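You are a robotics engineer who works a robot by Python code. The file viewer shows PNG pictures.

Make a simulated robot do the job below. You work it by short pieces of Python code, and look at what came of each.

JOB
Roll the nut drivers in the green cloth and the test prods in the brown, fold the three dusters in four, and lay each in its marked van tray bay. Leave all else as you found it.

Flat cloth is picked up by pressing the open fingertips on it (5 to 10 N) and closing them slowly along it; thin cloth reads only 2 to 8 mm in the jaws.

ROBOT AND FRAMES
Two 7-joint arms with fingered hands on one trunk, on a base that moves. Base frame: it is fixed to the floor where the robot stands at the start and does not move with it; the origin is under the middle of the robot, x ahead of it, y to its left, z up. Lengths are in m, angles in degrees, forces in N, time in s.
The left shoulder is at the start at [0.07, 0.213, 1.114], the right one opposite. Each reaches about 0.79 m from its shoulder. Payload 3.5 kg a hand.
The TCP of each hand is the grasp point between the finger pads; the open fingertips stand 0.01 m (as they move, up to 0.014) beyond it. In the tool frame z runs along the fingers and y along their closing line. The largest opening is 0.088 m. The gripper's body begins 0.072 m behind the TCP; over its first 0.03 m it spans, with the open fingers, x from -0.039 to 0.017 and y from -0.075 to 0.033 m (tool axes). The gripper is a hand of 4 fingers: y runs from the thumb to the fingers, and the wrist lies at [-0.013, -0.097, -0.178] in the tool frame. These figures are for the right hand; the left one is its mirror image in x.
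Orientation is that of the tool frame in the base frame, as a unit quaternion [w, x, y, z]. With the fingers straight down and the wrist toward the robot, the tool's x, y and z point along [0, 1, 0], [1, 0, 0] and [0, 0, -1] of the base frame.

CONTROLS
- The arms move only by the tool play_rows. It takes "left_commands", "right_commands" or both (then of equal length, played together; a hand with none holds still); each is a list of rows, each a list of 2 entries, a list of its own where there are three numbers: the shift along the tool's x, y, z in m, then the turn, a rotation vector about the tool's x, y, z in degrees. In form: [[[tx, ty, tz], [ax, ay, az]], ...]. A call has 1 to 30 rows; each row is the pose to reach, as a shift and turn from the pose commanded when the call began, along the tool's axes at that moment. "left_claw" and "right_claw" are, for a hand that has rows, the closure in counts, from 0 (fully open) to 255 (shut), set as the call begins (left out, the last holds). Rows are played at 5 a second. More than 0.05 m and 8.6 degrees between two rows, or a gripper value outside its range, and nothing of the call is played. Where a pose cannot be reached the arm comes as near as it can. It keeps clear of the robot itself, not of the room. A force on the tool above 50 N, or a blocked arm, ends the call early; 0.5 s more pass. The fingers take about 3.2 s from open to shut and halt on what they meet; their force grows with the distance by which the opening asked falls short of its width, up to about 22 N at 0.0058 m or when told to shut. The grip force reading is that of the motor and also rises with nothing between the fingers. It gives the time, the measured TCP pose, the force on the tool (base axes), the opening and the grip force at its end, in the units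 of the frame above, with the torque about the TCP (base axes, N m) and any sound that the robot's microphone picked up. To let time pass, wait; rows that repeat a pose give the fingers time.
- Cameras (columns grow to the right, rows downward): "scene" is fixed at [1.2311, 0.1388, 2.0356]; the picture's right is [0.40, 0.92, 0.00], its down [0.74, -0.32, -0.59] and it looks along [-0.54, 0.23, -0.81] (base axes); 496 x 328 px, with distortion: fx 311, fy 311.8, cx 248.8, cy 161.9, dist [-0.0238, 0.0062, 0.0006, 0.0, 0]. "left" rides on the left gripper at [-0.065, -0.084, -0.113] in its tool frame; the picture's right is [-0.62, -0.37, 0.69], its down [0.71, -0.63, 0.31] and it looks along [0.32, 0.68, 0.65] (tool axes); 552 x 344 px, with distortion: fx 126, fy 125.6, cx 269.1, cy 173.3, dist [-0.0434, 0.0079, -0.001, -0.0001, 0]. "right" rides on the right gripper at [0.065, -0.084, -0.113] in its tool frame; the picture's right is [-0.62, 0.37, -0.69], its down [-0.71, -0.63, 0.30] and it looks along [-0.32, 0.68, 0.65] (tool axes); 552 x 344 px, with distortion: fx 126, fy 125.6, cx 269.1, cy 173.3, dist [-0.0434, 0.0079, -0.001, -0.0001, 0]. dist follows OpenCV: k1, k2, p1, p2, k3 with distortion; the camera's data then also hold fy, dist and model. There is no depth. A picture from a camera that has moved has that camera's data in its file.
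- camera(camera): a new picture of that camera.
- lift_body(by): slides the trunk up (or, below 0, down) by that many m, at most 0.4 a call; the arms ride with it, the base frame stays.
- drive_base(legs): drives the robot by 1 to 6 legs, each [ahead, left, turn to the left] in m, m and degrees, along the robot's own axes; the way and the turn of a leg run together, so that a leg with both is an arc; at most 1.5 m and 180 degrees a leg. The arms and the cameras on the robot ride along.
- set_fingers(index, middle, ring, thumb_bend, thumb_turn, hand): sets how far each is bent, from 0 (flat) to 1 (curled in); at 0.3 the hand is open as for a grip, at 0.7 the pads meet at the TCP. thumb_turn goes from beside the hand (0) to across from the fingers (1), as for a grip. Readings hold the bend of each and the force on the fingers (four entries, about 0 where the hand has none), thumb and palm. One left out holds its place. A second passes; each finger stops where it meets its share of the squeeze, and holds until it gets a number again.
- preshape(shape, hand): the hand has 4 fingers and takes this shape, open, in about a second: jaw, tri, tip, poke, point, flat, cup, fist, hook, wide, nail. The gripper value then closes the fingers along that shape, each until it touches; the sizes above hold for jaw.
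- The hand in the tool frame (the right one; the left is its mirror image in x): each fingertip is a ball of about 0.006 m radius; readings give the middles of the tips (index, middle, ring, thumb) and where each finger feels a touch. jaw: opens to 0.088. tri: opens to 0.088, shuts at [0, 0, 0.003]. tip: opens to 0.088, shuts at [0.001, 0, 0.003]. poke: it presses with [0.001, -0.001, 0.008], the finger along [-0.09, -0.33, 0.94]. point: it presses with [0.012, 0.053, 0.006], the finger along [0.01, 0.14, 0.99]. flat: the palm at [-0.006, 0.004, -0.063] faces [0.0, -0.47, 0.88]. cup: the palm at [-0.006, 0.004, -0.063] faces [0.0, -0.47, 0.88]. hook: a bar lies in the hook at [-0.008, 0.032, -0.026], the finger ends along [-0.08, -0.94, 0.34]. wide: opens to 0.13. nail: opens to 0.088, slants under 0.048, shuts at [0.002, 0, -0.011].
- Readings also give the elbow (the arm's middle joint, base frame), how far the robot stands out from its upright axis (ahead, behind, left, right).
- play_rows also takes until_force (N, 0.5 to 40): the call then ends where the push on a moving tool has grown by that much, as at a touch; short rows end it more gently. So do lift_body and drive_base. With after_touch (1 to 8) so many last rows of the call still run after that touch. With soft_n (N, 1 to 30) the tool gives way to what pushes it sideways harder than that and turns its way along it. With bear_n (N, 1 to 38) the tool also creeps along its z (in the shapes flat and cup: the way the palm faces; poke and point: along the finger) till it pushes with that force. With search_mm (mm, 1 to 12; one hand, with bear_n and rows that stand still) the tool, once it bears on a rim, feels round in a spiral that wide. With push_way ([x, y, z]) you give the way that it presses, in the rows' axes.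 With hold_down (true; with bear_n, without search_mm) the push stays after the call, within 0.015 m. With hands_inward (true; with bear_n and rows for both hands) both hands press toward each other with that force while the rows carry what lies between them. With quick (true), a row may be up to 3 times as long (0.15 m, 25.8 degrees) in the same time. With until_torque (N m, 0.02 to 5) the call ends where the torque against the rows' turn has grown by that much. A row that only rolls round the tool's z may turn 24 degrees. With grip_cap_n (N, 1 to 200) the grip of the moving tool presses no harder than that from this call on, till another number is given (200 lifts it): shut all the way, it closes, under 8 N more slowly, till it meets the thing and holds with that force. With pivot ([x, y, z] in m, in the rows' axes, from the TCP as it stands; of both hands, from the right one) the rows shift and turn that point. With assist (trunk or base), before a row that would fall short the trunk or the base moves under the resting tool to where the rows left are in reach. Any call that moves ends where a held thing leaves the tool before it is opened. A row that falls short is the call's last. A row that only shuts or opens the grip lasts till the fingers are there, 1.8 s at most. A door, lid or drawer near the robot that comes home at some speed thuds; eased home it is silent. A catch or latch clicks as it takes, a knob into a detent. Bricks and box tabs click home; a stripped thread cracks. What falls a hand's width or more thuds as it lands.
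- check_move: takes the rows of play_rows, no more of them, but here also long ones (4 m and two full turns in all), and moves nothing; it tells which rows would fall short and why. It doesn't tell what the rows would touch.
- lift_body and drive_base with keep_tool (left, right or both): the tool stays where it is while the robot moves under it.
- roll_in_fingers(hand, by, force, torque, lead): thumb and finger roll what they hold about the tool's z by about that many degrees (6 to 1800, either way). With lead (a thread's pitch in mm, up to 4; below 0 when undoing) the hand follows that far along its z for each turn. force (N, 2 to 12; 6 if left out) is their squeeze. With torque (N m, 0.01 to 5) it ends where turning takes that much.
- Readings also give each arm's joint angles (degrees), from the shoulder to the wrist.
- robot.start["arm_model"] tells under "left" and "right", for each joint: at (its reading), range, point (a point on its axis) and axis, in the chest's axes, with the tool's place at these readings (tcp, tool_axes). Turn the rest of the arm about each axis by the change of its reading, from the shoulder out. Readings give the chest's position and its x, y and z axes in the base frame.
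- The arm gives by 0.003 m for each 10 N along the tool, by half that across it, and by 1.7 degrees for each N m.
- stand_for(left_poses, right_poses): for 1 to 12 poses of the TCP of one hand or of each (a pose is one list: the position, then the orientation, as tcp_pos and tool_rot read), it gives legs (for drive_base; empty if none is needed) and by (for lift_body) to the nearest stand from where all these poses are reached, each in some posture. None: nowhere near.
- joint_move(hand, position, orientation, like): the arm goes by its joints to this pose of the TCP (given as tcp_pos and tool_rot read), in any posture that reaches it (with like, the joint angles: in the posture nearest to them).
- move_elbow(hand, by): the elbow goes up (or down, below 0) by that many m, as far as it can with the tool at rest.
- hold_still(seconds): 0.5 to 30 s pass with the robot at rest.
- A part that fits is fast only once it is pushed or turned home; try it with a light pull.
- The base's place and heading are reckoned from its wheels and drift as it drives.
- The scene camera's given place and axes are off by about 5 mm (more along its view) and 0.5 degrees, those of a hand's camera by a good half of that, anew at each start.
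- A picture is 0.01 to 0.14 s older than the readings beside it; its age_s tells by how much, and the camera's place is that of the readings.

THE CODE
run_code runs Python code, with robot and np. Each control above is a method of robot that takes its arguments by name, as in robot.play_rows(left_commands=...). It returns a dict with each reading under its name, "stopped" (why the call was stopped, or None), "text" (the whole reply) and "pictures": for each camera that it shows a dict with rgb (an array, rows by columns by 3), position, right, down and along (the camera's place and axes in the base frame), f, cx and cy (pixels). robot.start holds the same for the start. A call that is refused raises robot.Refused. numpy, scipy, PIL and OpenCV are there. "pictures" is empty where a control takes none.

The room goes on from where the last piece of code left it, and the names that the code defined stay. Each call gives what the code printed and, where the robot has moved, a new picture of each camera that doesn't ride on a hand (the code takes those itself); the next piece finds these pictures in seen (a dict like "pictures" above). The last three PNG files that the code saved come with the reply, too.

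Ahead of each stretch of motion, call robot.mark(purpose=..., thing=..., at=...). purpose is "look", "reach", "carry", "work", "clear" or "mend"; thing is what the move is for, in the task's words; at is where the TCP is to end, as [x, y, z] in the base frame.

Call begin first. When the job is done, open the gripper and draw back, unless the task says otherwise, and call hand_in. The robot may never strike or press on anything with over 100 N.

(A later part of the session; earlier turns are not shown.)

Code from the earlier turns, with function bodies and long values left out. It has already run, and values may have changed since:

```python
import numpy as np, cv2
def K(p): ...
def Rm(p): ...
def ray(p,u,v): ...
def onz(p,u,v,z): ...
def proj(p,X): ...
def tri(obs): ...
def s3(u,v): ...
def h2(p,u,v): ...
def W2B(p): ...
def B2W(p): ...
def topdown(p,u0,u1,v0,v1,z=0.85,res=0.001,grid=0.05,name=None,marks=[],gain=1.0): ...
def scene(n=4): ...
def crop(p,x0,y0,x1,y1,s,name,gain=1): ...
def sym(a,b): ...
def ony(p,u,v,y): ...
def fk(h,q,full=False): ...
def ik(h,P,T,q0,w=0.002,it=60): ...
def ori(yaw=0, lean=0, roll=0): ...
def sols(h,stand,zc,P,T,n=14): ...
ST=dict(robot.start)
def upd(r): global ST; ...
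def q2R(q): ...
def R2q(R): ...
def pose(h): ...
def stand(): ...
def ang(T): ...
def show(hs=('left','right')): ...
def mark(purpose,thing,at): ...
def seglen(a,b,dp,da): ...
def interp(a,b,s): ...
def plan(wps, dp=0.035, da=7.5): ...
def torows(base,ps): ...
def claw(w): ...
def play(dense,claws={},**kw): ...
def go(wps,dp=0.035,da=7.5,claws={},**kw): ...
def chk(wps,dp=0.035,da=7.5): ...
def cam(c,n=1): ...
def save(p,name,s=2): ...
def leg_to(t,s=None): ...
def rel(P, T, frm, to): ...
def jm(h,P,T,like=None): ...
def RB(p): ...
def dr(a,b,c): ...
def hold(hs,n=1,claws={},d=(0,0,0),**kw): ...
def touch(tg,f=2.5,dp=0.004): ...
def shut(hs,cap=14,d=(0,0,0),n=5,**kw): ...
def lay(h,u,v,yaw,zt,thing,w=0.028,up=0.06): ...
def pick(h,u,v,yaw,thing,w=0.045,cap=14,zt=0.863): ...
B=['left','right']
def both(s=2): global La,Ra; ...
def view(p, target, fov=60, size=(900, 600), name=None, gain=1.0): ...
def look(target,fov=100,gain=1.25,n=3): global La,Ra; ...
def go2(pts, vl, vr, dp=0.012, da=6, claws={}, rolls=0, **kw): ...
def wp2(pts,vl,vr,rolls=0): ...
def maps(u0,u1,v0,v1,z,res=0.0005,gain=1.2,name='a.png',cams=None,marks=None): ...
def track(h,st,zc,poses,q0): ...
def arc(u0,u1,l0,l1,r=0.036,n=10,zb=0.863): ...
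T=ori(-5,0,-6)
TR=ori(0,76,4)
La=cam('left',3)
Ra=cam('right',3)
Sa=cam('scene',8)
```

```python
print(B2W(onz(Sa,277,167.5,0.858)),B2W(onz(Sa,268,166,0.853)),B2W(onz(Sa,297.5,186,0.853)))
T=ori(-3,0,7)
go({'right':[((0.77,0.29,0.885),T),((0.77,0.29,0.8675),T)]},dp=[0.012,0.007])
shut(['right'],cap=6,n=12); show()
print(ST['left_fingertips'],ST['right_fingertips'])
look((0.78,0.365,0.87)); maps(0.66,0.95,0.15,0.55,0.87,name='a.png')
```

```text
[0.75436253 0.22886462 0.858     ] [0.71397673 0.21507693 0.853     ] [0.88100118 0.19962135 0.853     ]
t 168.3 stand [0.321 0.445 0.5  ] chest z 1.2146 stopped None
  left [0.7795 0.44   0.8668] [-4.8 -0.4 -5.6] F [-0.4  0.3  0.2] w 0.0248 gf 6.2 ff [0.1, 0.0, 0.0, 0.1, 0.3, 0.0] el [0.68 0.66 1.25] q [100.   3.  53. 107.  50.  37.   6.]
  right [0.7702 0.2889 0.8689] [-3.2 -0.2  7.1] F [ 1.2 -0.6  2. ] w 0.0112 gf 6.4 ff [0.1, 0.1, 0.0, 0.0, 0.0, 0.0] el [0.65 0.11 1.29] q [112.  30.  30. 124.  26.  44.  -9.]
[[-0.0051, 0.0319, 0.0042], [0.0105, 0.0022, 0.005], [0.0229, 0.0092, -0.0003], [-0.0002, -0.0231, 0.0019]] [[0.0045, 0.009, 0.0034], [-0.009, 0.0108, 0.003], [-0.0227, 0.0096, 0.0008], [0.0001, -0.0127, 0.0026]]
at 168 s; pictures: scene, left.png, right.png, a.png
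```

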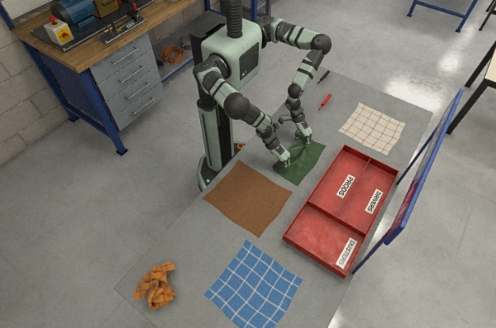

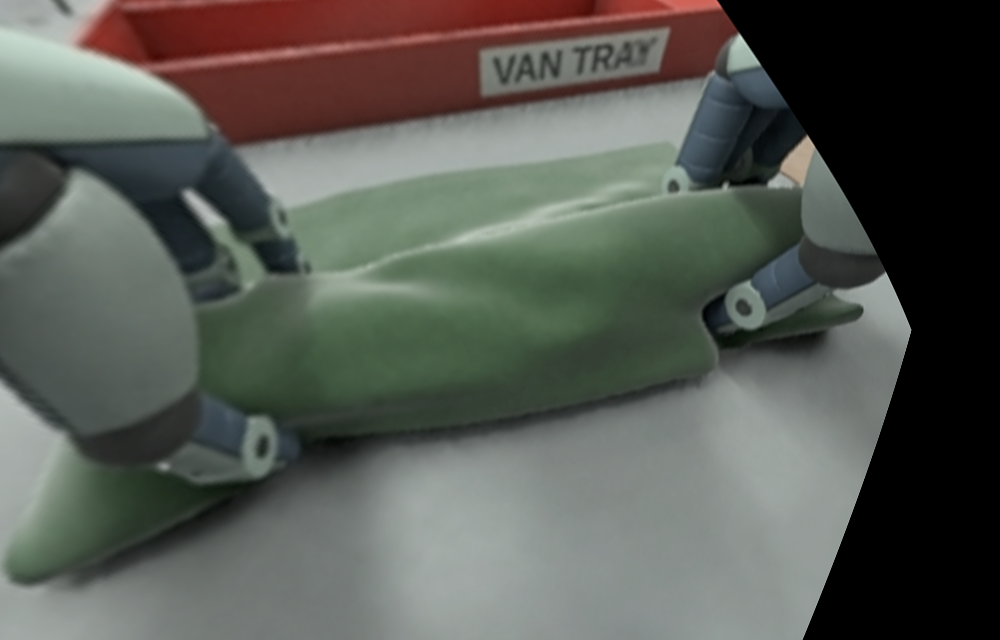

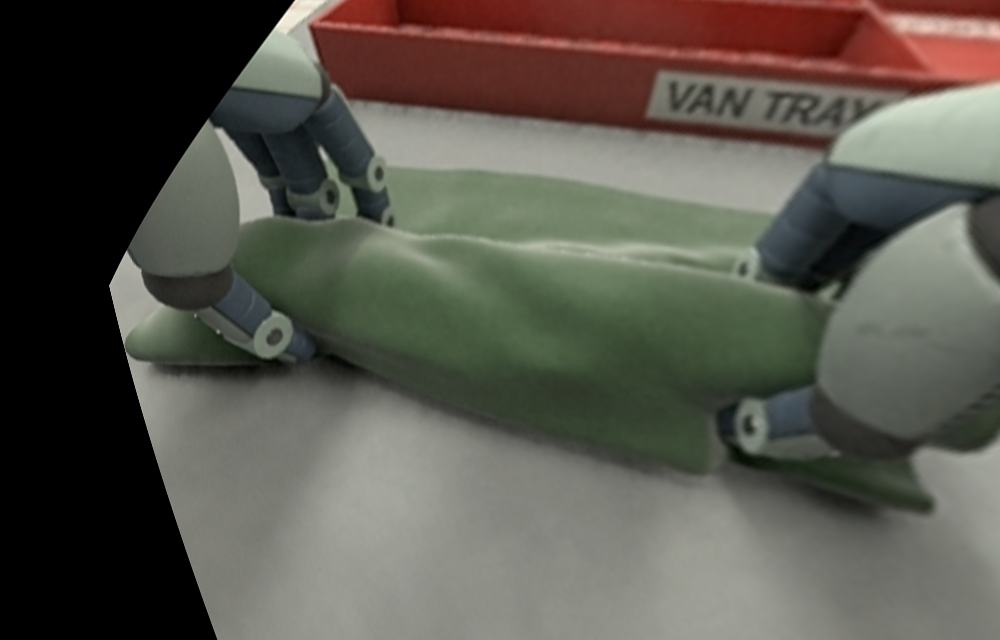

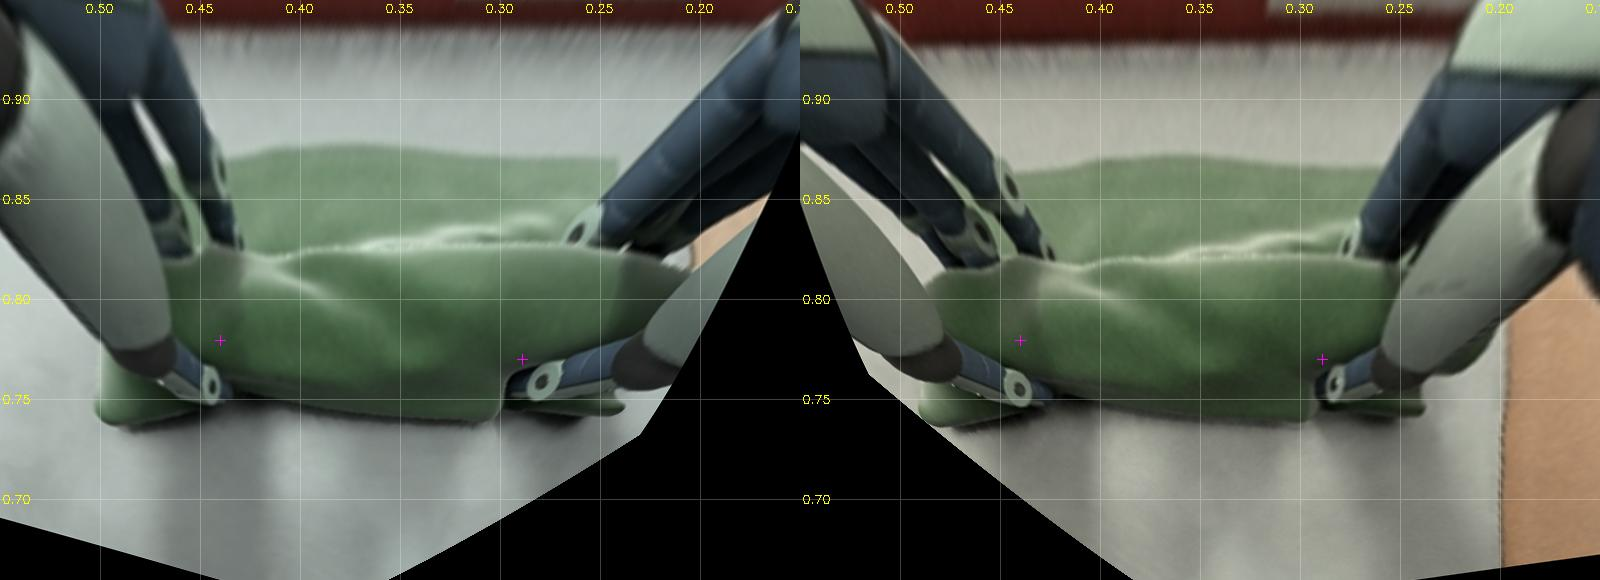

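```python
def strokewp(l1,uL,uR,zend,n=12):
    PL,_=pose('left');PR,_=pose('right'); aL=ang(pose('left')[1]);aR=ang(pose('right')[1])
    wp={'left':[],'right':[]}
    for i in range(1,n+1):
        s=i/n; l=l1*s; k=np.sin(np.radians(l))/np.sin(np.radians(l1))
        wp['left'].append(((PL[0]+(uL-PL[0])*s,PL[1],PL[2]+(zend-PL[2])*k),ori(aL[0]*(1-s),l,aL[2])))
        wp['right'].append(((PR[0]+(uR-PR[0])*s,PR[1],PR[2]+(zend-PR[2])*k),ori(aR[0]*(1-s),l,aR[2])))
    return wp
wp=strokewp(72,0.76,0.755,0.90)
print(chk(wp,dp=0.02,da=7))
```

```text
every row is in reach
left fingertips at the last pose, as now bent (base frame): [[0.429, 0.77, 0.869], [0.412, 0.777, 0.895], [0.41, 0.791, 0.891], [0.413, 0.767, 0.921]]
right fingertips at the last pose, as now bent (base frame): [[0.491, 0.645, 0.89], [0.499, 0.632, 0.888], [0.507, 0.621, 0.889], [0.489, 0.637, 0.911]]
at 168 s; pictures: scene
```

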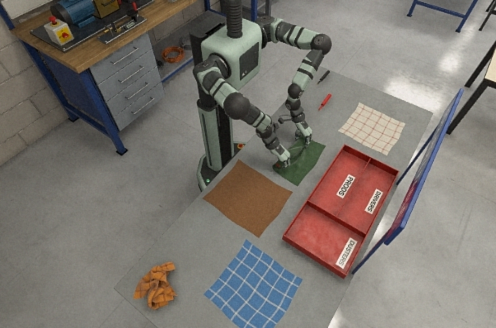

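```python
mark('work','green roll',(0.76,0.44,0.90))
go(wp,dp=0.02,da=7); show()
print(ST['left_fingertips'],ST['right_fingertips'])
La=cam('left',3);Ra=cam('right',3)
view(La,(0.76,0.365,0.88),100,(1000,640),'left.png',1.3)
maps(0.66,0.95,0.15,0.55,0.875,name='a.png')
Sa=cam('scene',6); crop(Sa,255,130,335,195,12,'c.png',1.5)
```

```text
t 172.1 stand [0.321 0.445 0.5  ] chest z 1.2141 stopped None
  left [0.7606 0.4407 0.8999] [-0.1 72.2 -5.8] F [ 0.2 -0.6 -0.4] w 0.0168 gf 6.0 ff [0.1, 0.0, 0.0, 0.0, 0.0, 0.0] el [0.66 0.55 1.18] q [ 88. -22.  19.  30.  45. -88. -14.]
  right [0.7552 0.2896 0.8986] [ 0.1 72.3  6.8] F [ 3.4  1.1 -0.6] w 0.0069 gf 6.1 ff [0.1, 0.0, 0.0, 0.0, 0.0, 0.0] el [0.69 0.23 1.24] q [101.   4.  21.  61.  42. -71. -24.]
[[-0.0053, 0.0281, 0.0032], [0.0097, -0.0029, 0.0031], [0.0234, 0.005, -0.0007], [-0.0012, -0.0119, 0.0006]] [[0.0052, 0.0057, 0.0034], [-0.0088, 0.0091, 0.0031], [-0.0227, 0.0096, 0.0008], [-0.0006, -0.0106, 0.0022]]
at 174 s; pictures: scene, left.png, a.png, c.png
```

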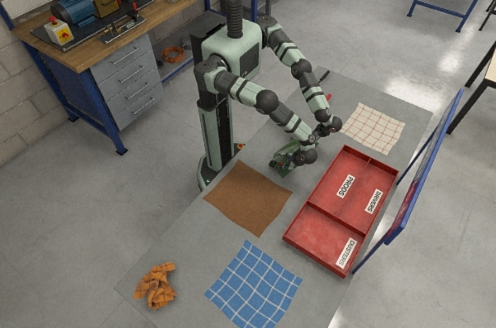

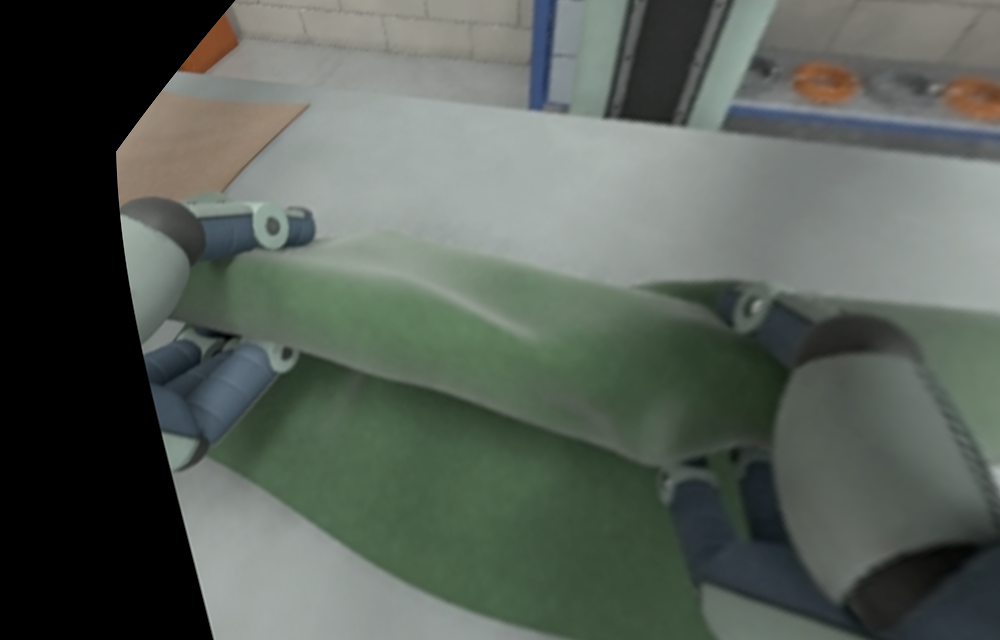

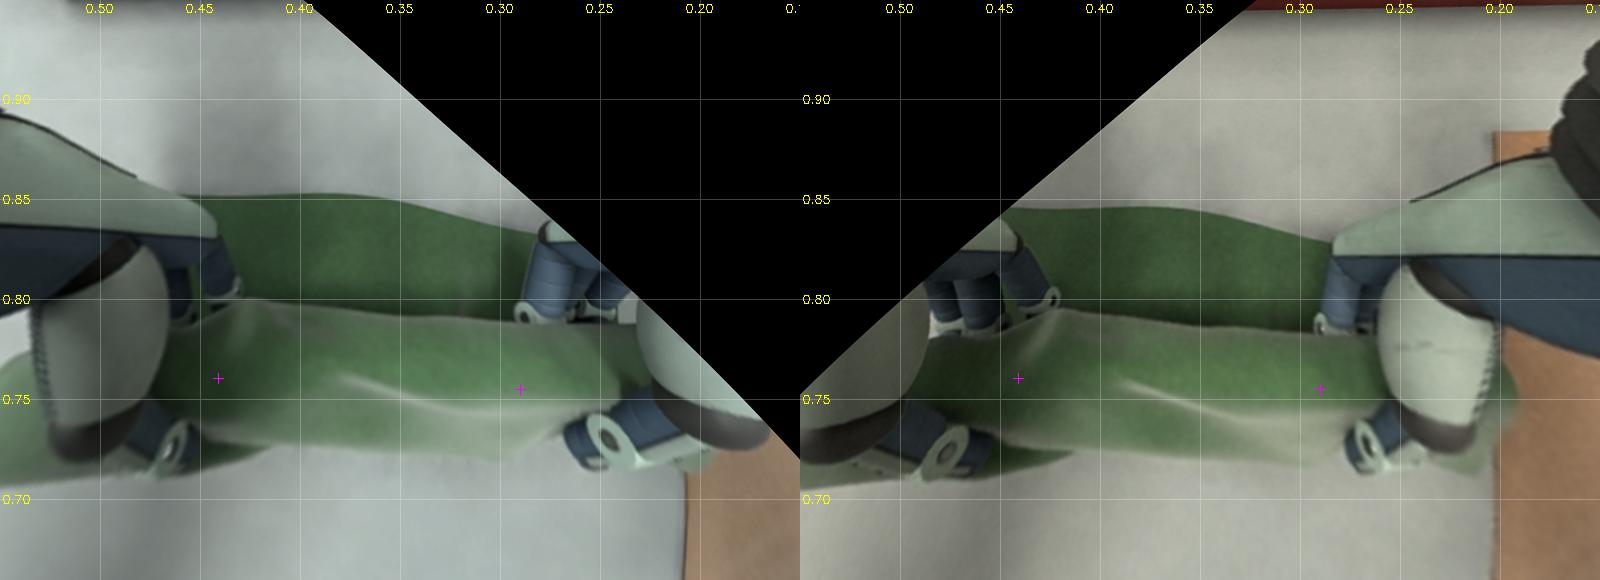

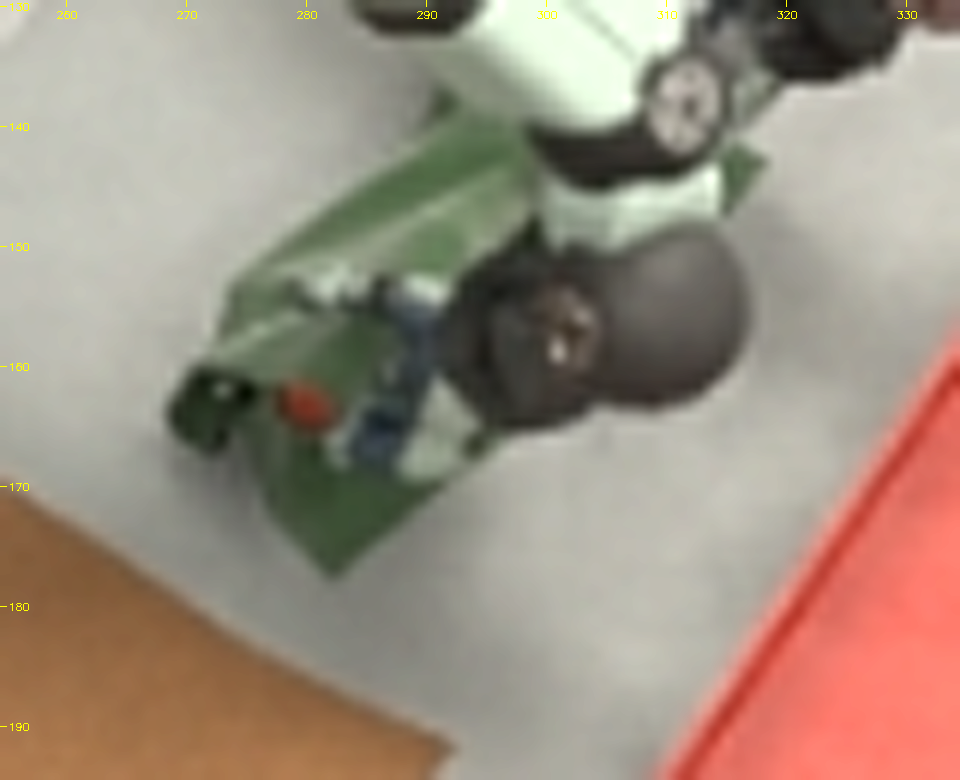

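```python
Sa=cam('scene',16); crop(Sa,260,148,300,182,24,'c.png',1.9)
for z in (0.86,0.875,0.89,0.905): print(z,B2W(onz(Sa,273,162,z)).round(3),B2W(onz(Sa,279.7,163.2,z)).round(3),B2W(onz(Sa,268.5,164,z)).round(3))
print(B2W(onz(Sa,282,177.5,0.853)))
print(proj(Sa,[ST['right_tcp_pos']]))
save(Ra,'right.png');save(La,'left.png')
```

```text
0.86 [0.723 0.243 0.86 ] [0.752 0.256 0.86 ] [0.712 0.222 0.86 ]
0.875 [0.728 0.234 0.875] [0.757 0.246 0.875] [0.717 0.212 0.875]
0.89 [0.733 0.224 0.89 ] [0.762 0.236 0.89 ] [0.723 0.203 0.89 ]
0.905 [0.738 0.214 0.905] [0.766 0.226 0.905] [0.728 0.193 0.905]
[0.80082527 0.19825953 0.853     ]
[[284.77907403 153.65219346]]
at 174 s; pictures: c.png, right.png, left.png
```

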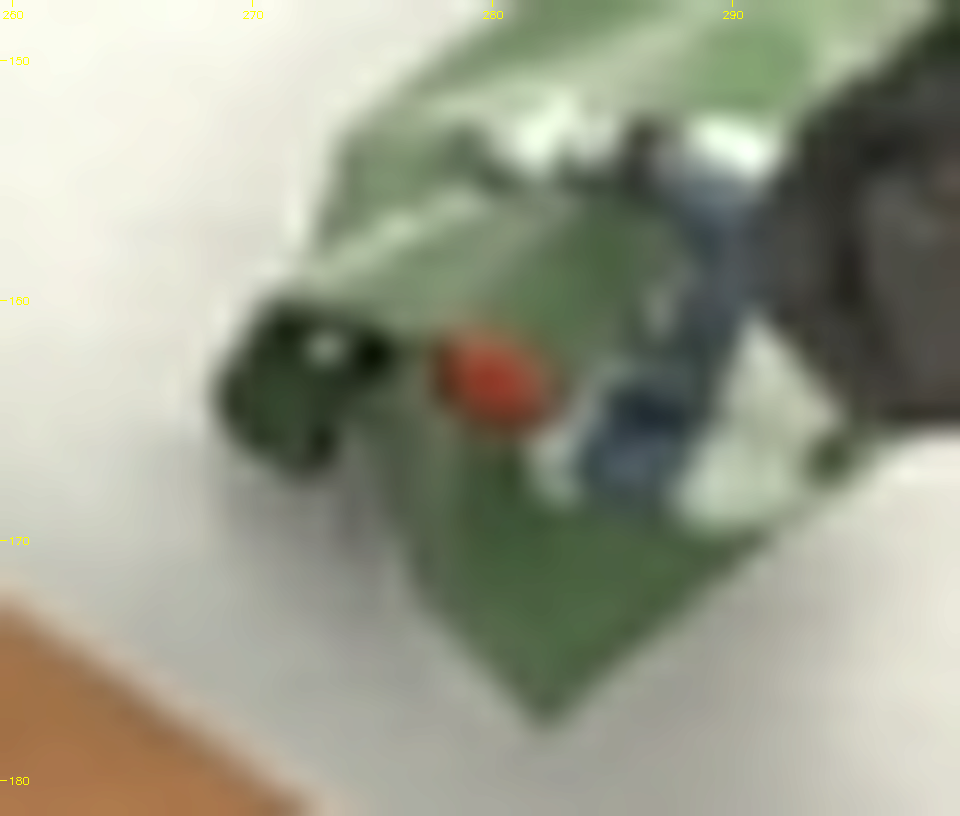

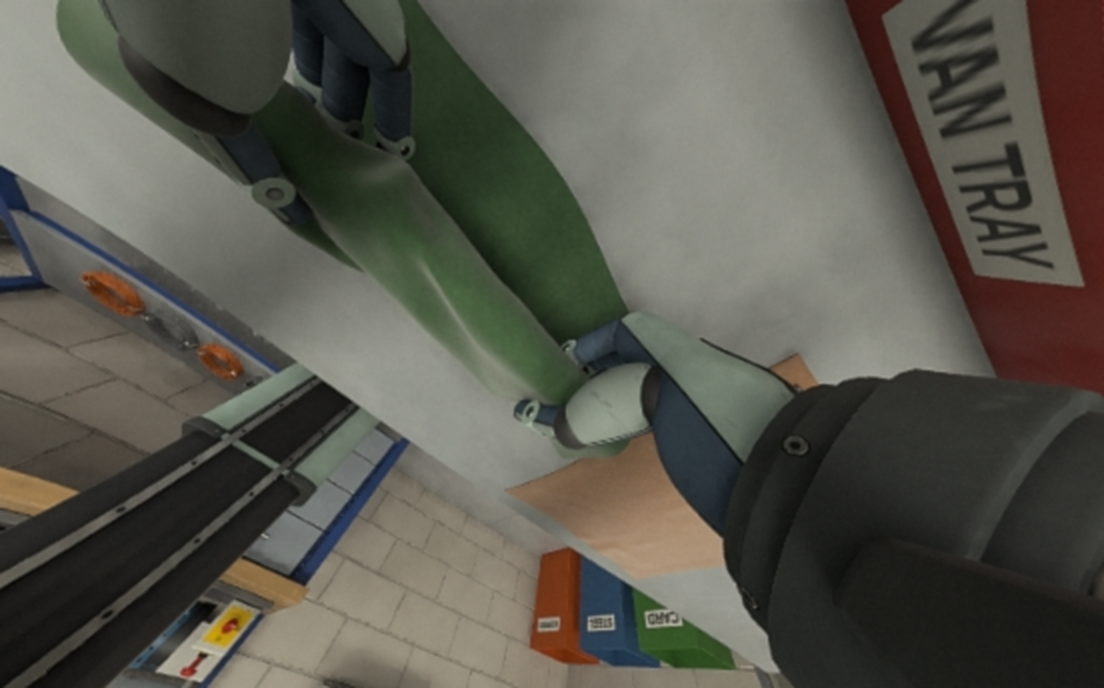

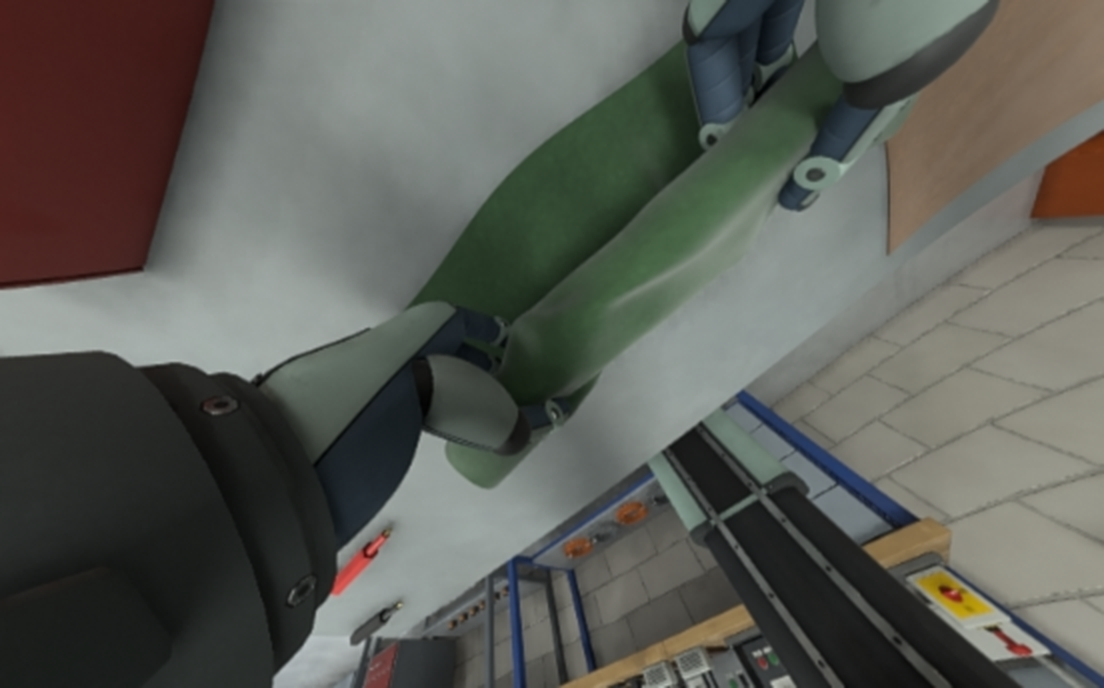

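```python
mark('clear','green roll',(0.76,0.53,0.90))
TL=ori(0,72,-5);TR=ori(0,72,5)
go({'left':[((0.763,0.44,0.8985),TL)]*4,'right':[((0.758,0.29,0.8985),TR)]*4},claws={h:claw(0.04) for h in B}); show()
if max(B2W(ST[h+'_ft_force'])[2] for h in B)<2.5:
    go({'left':[((0.763,0.525,0.8985),TL)],'right':[((0.758,0.205,0.8985),TR)]},dp=0.012); show()
La=cam('left',3);Ra=cam('right',3)
maps(0.66,0.95,0.15,0.58,0.87,name='a.png')
Sa=cam('scene',6); crop(Sa,255,130,335,195,12,'c.png',1.5)
```

```text
t 175.8 stand [0.321 0.445 0.5  ] chest z 1.2141 stopped None
  left [0.7624 0.4396 0.8982] [-0.1 72.3 -5.3] F [ 0.  -0.1 -0.3] w 0.0403 gf 0.2 ff [0.0, 0.1, 0.0, 0.0, 0.0, 0.0] el [0.66 0.55 1.17] q [ 87. -22.  17.  28.  42. -90. -12.]
  right [0.7574 0.2894 0.8993] [ 0.8 72.   6. ] F [ 3.8  1.1 -0.1] w 0.0399 gf 0.0 ff [0.1, 0.1, 0.1, 0.0, 0.0, 0.0] el [0.69 0.24 1.24] q [101.   3.  20.  60.  41. -72. -24.]
t 178.2 stand [0.321 0.445 0.5  ] chest z 1.214 stopped None
  left [0.7635 0.5258 0.8989] [-1.  71.7 -5.6] F [ 0.1 -0.5  0.4] w 0.0399 gf 0.1 ff [0.0, 0.1, 0.0, 0.1, 0.0, 0.0] el [0.68 0.61 1.21] q [ 95.  -9.  23.  47.  46. -78. -21.]
  right [0.7582 0.2053 0.8995] [-0.7 72.2  4.4] F [3.4 0.8 1. ] w 0.0399 gf 0.0 ff [0.0, 0.0, 0.1, 0.0, 0.0, 0.0] el [0.69 0.2  1.24] q [101.   9.  11.  59.  37. -74. -31.]
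at 178 s; pictures: scene, a.png, c.png
```

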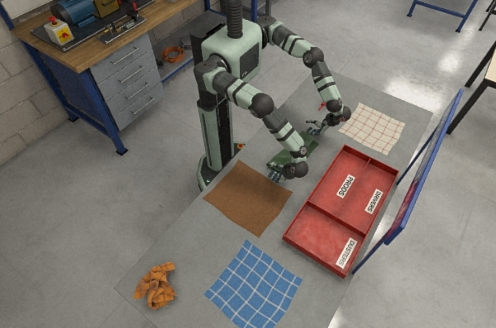

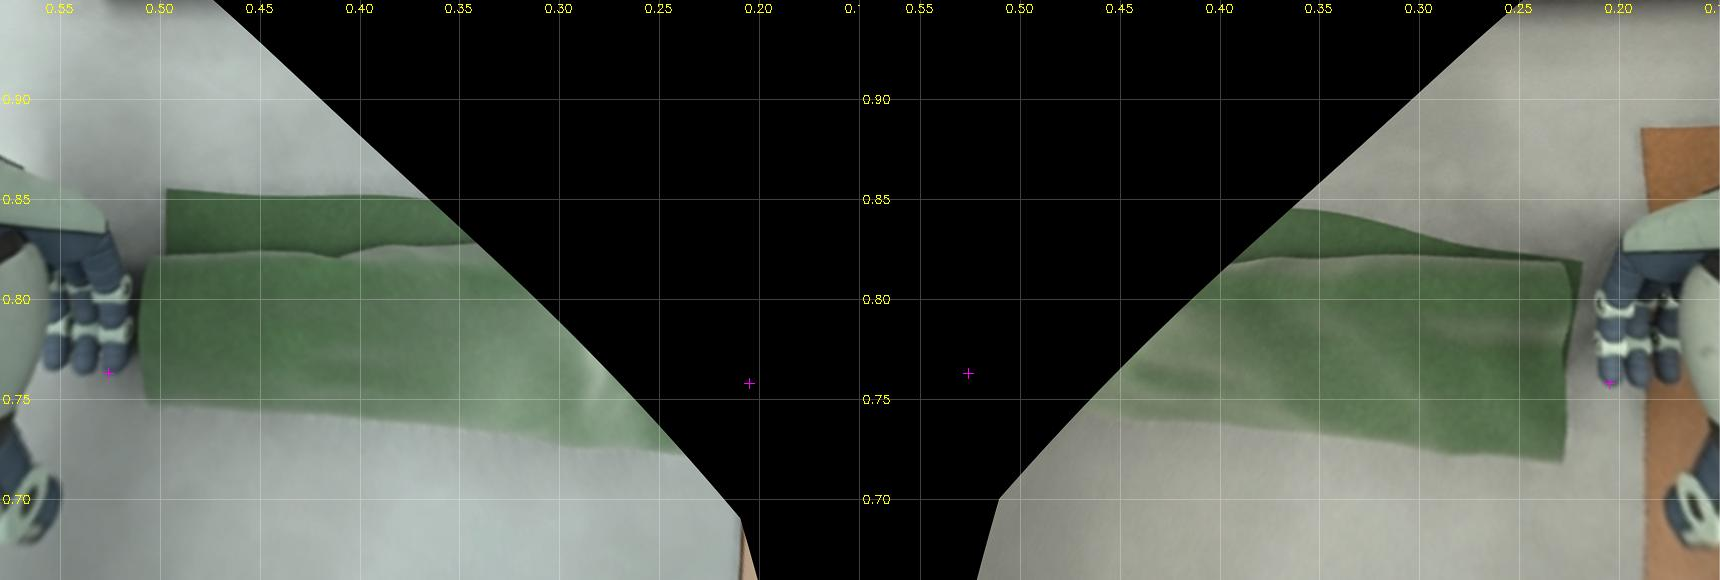

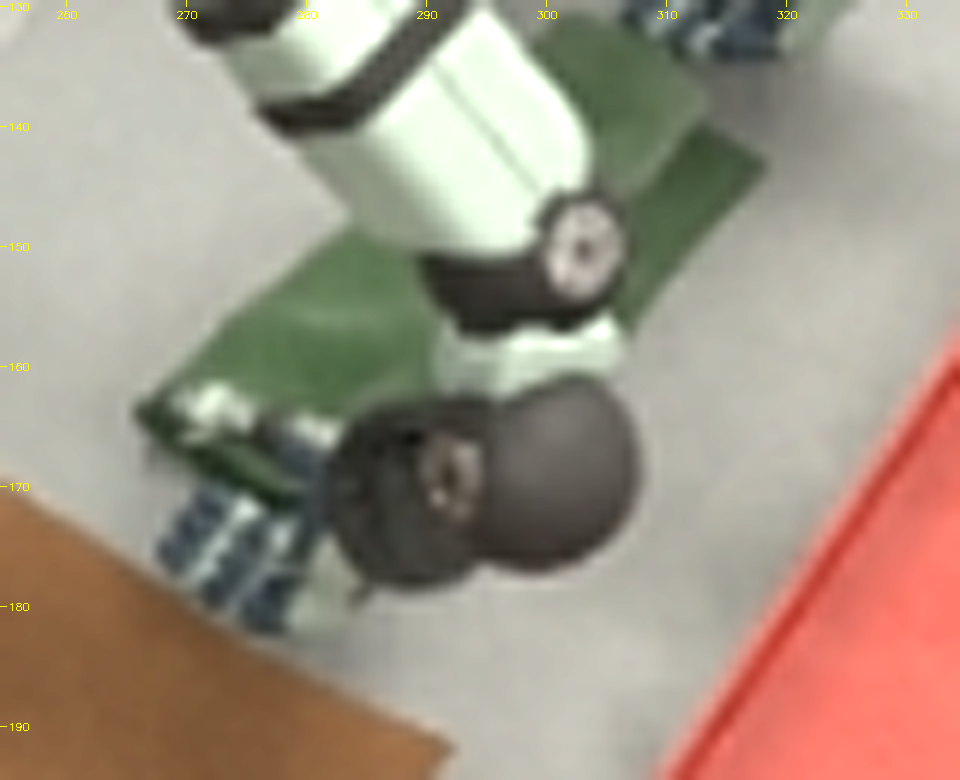

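```python
wp={'left':[((0.77,0.535,0.925),ori(0,55,-5)),((0.775,0.52,0.945),ori(0,25,-5)),((0.78,0.50,0.95),ori(0,5,-5)),((0.78,0.50,0.95),ori(0,0,-5))],
    'right':[((0.77,0.195,0.925),ori(5,55,5)),((0.80,0.185,0.935),ori(30,20,0)),((0.82,0.19,0.92),ori(65,-15,0)),((0.825,0.195,0.90),ori(75,-28,0))]}
print(chk(wp))
print(sols('right',stand(),1.215,*wp['right'][-1])[:3])
```

```text
every row is in reach
left fingertips at the last pose, as now bent (base frame): [[0.432, 0.841, 0.946], [0.425, 0.853, 0.946], [0.418, 0.865, 0.948], [0.384, 0.818, 0.948]]
right fingertips at the last pose, as now bent (base frame): [[0.592, 0.617, 0.909], [0.605, 0.621, 0.909], [0.619, 0.624, 0.912], [0.61, 0.574, 0.884]]
[(51, array([ 94.,  53.,  31.,  76., -33., -48., -96.]), array([0.58, 0.  , 1.2 ])), (16, array([ 95.,  41.,   6.,  66., -68., -36., -73.]), array([0.62, 0.04, 1.21])), (4, array([ 93.,  35.,  -5.,  60., -80., -27., -65.]), array([0.64, 0.06, 1.2 ]))]
at 178 s; pictures: scene
```

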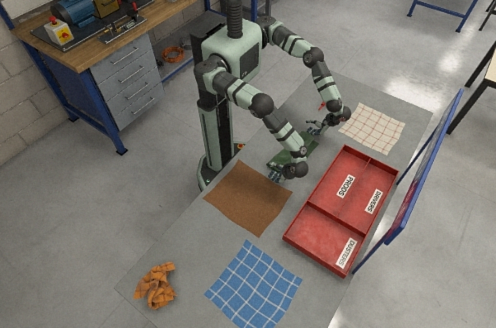

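```python
mark('look','green roll end',(0.825,0.195,0.90))
go(wp,dp=0.025,da=8,claws={'left':claw(0.04),'right':claw(0.02)}); show()
La=cam('left',3);Ra=cam('right',8)
view(Ra,(0.77,0.235,0.865),50,(1000,640),'right.png',1.8)
maps(0.66,0.95,0.15,0.58,0.87,name='a.png')
Sa=cam('scene',6); crop(Sa,255,130,335,195,12,'c.png',1.5)
```

```text
t 183.2 stand [0.321 0.445 0.5  ] chest z 1.2147 stopped None
  left [0.7804 0.4988 0.9501] [ 0.1 -0.  -4.7] F [ 0.2 -0.   0.2] w 0.0399 gf 0.1 ff [0.0, 0.0, 0.0, 0.0, 0.0, 0.1] el [0.65 0.69 1.34] q [120.  10.  50. 121.  52.  28.  16.]
  right [0.825  0.1951 0.8995] [ 75.1 -27.7  -0.1] F [-0.3 -1.  -1.4] w 0.0215 gf 0.1 ff [0.0, 0.1, 0.1, 0.1, 0.0, 0.0] el [0.58 0.01 1.21] q [ 96.  54.  30.  76. -33. -48. -97.]
at 183 s; pictures: scene, right.png, a.png, c.png
```

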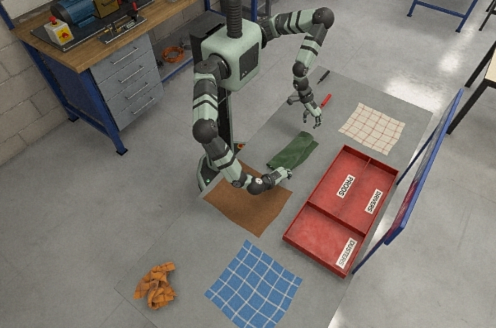

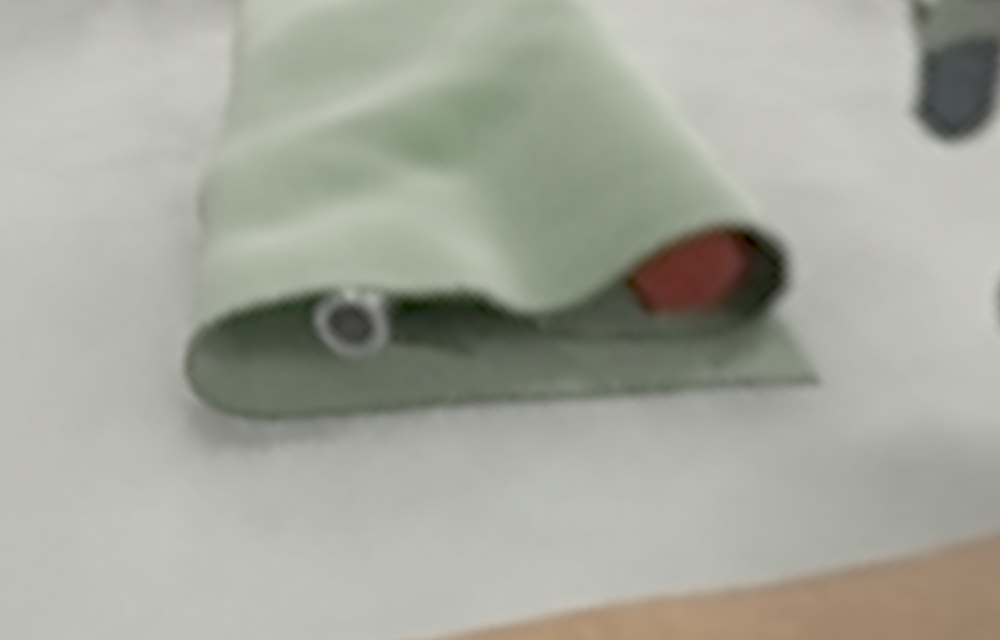

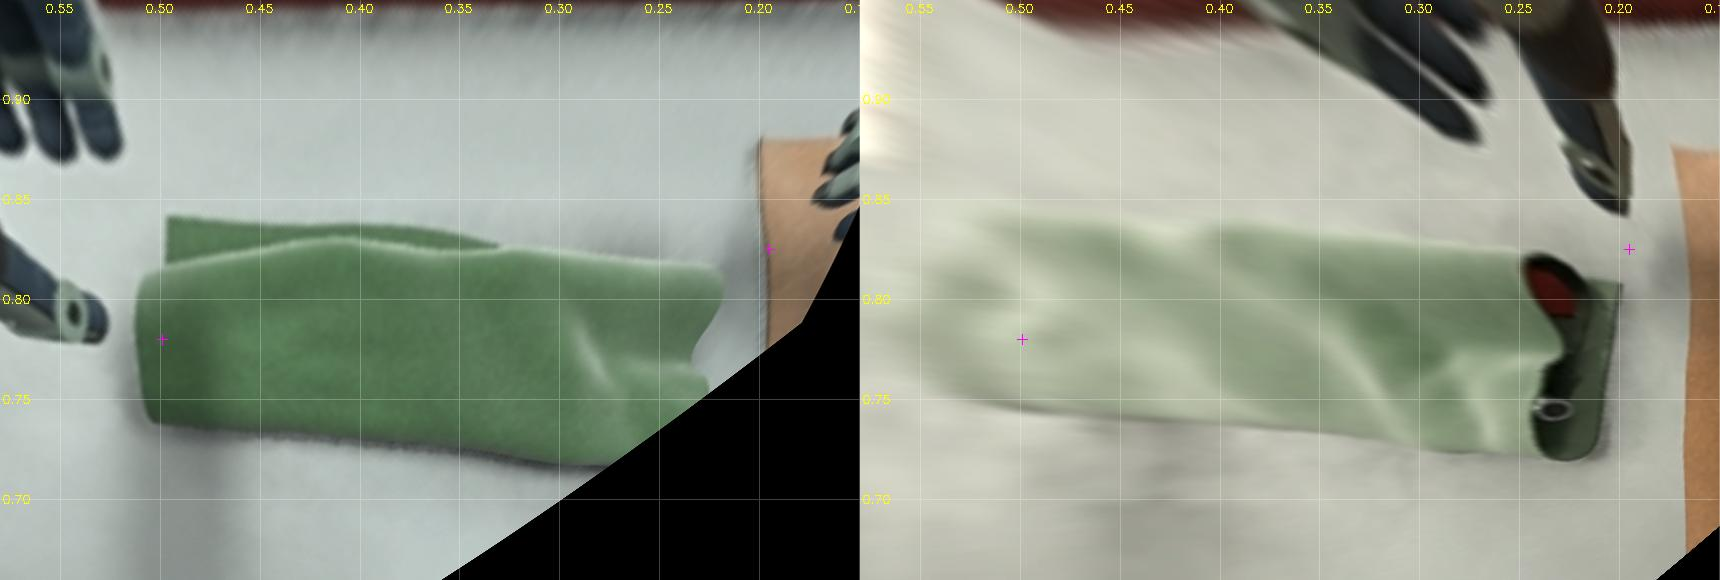

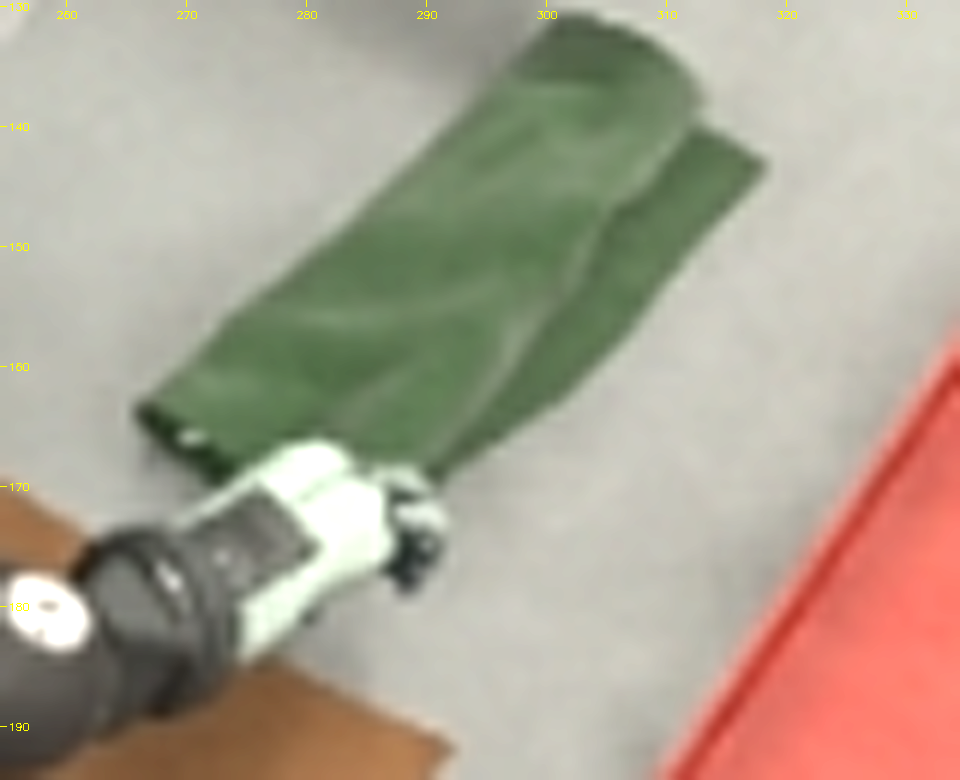

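```python
mark('mend','green roll',(0.75,0.28,0.888))
TR=ori(88,0,0);TL=ori(-88,0,0)
wp={'right':[((0.82,0.23,0.915),ori(80,-12,0)),((0.813,0.28,0.905),TR)],'left':[((0.81,0.51,0.94),ori(-45,0,0)),((0.84,0.475,0.92),TL)]}
print(chk(wp))
go(wp,dp=0.02,da=8,claws={'left':claw(0.026),'right':claw(0.026)}); show()
go({'right':[((0.813,0.28,0.875),TR)]},dp=0.004,until_force=2.0); show(['right'])
La=cam('left',3);Ra=cam('right',3)
maps(0.66,0.95,0.15,0.58,0.86,name='a.png')
```

```text
every row is in reach
left fingertips at the last pose, as now bent (base frame): [[0.481, 0.818, 0.916], [0.493, 0.826, 0.917], [0.504, 0.834, 0.92], [0.456, 0.865, 0.918]]
right fingertips at the last pose, as now bent (base frame): [[0.537, 0.674, 0.903], [0.549, 0.68, 0.903], [0.561, 0.688, 0.906], [0.557, 0.647, 0.903]]
t 186.0 stand [0.321 0.445 0.5  ] chest z 1.2148 stopped None
  left [0.8411 0.4753 0.9199] [-87.8  -0.2  -0.1] F [0.1 0.1 0.5] w 0.0274 gf 0.2 ff [0.1, 0.0, 0.1, 0.0, 0.1, 0.0] el [0.67 0.72 1.29] q [108.  14.  37.  83.   3. -29. -90.]
  right [0.8134 0.2809 0.9056] [88.1 -0.1 -0.1] F [-0.3 -0.2  0. ] w 0.0264 gf 0.0 ff [0.1, 0.0, 0.0, 0.0, 0.1, 0.1] el [0.64 0.1  1.31] q [ 117.   29.   17.   93.   -9.  -33. -100.]
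t 187.6 stand [0.321 0.445 0.5  ] chest z 1.2148 stopped stopped in row 5 (right hand): the force on the tool changed by as much as was asked; the commanded pose now lies on the row's line, as far along as the tool got
  right [0.8131 0.2797 0.8924] [88.1 -0.2 -0.2] F [0.1 0.1 0.8] w 0.0267 gf 0.1 ff [0.0, 0.0, 0.0, 0.1, 0.0, 0.1] el [0.64 0.11 1.3 ] q [ 114.   29.   17.   91.  -10.  -32. -100.]
at 189 s; pictures: scene, a.png
```

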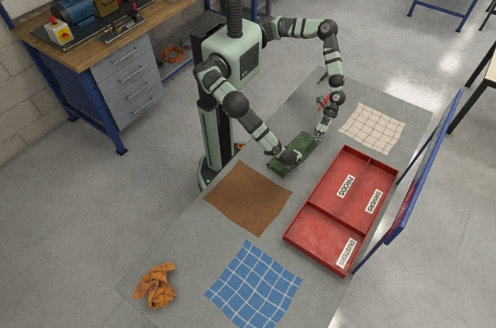

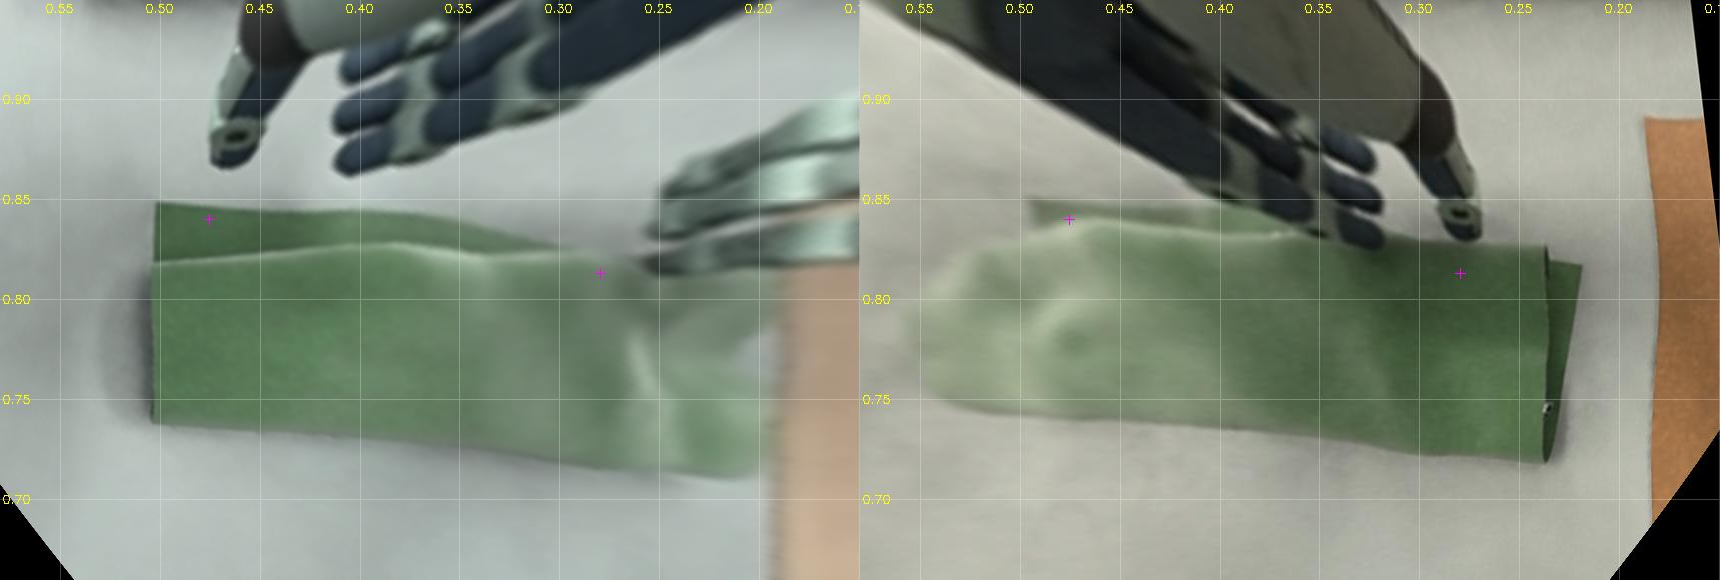

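```python
P,T=pose('right')
go({'right':[(P+[-0.058,0,0],T)]},dp=0.004,bear_n=2.5); show(['right'])
La=cam('left',3);Ra=cam('right',3)
maps(0.66,0.95,0.15,0.58,0.858,name='a.png')
```

```text
t 193.5 stand [0.321 0.445 0.5  ] chest z 1.2148 stopped None
  right [0.7552 0.2801 0.8856] [88.  -0.2 -0.2] F [ 0.1 -0.4  0.5] w 0.0267 gf 0.0 ff [0.0, 0.1, 0.1, 0.1, 0.0, 0.0] el [0.63 0.09 1.31] q [ 119.   32.   12.  106.  -10.  -23. -105.]
at 193 s; pictures: scene, a.png
```

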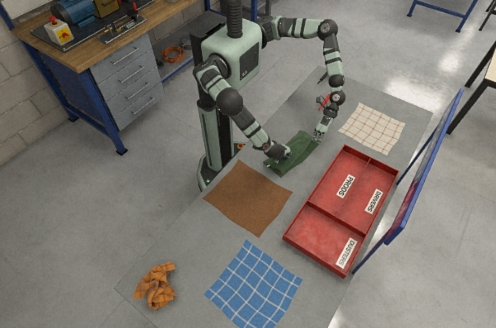

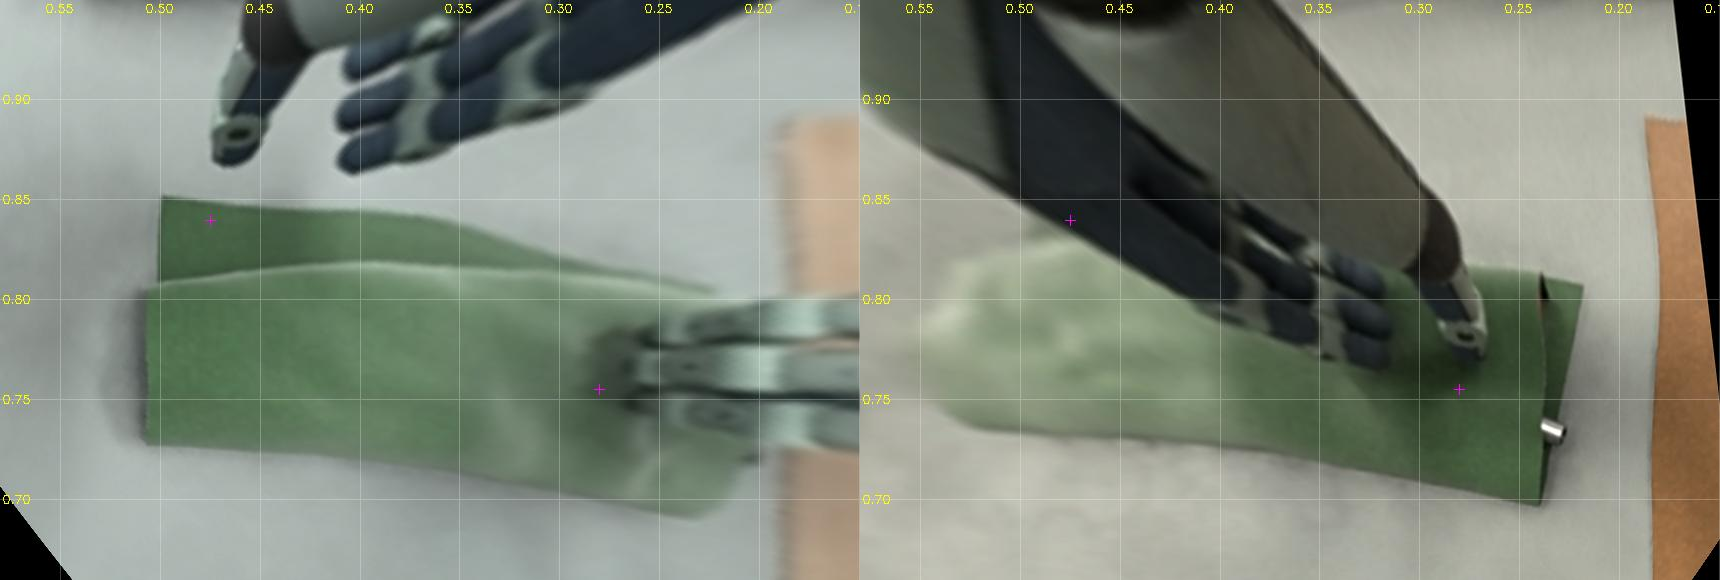

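```python
mark('mend','green cloth tail',(0.842,0.474,0.861))
P,T=pose('right')
wp={'left':[((0.842,0.474,0.895),TL),((0.842,0.474,0.875),TL),((0.842,0.474,0.866),TL)],'right':[(P+[0,-0.005,0.02],T),((0.78,0.24,0.915),ori(40,0,0)),((0.792,0.221,0.90),ori(0,0,3))]}
go(wp,dp=0.015,da=8,claws={'right':claw(0.018)})
def pinch(hs,f=6,n1=4,n2=7):
    hold(hs,n1,bear_n=f)
    hold(hs,n2,{h:255 for h in hs},bear_n=f,grip_cap_n=20)
pinch(['left']); show()
La=cam('left',3);Ra=cam('right',3)
maps(0.66,0.95,0.15,0.58,0.855,name='a.png')
view(La,(0.84,0.46,0.86),70,(1000,640),'left.png',1.3)
```

```text
t 201.4 stand [0.321 0.445 0.5  ] chest z 1.2146 stopped None
  left [0.8426 0.4732 0.8616] [-88.1  -0.1   0.1] F [-0.3  0.7  7.5] w 0.0 gf 19.6 ff [0.0, 1.0, 0.0, 0.0, 0.0, 0.1] el [0.68 0.71 1.24] q [100.  11.  35.  76.  -1. -28. -92.]
  right [0.7915 0.2211 0.9004] [ 0.1 -0.   2.8] F [ 0.   0.2 -0.2] w 0.0182 gf 0.2 ff [0.1, 0.0, 0.0, 0.0, 0.0, 0.0] el [0.61 0.08 1.33] q [125.  36.  17. 123.  16.  33. -25.]
at 201 s; pictures: scene, a.png, left.png
```

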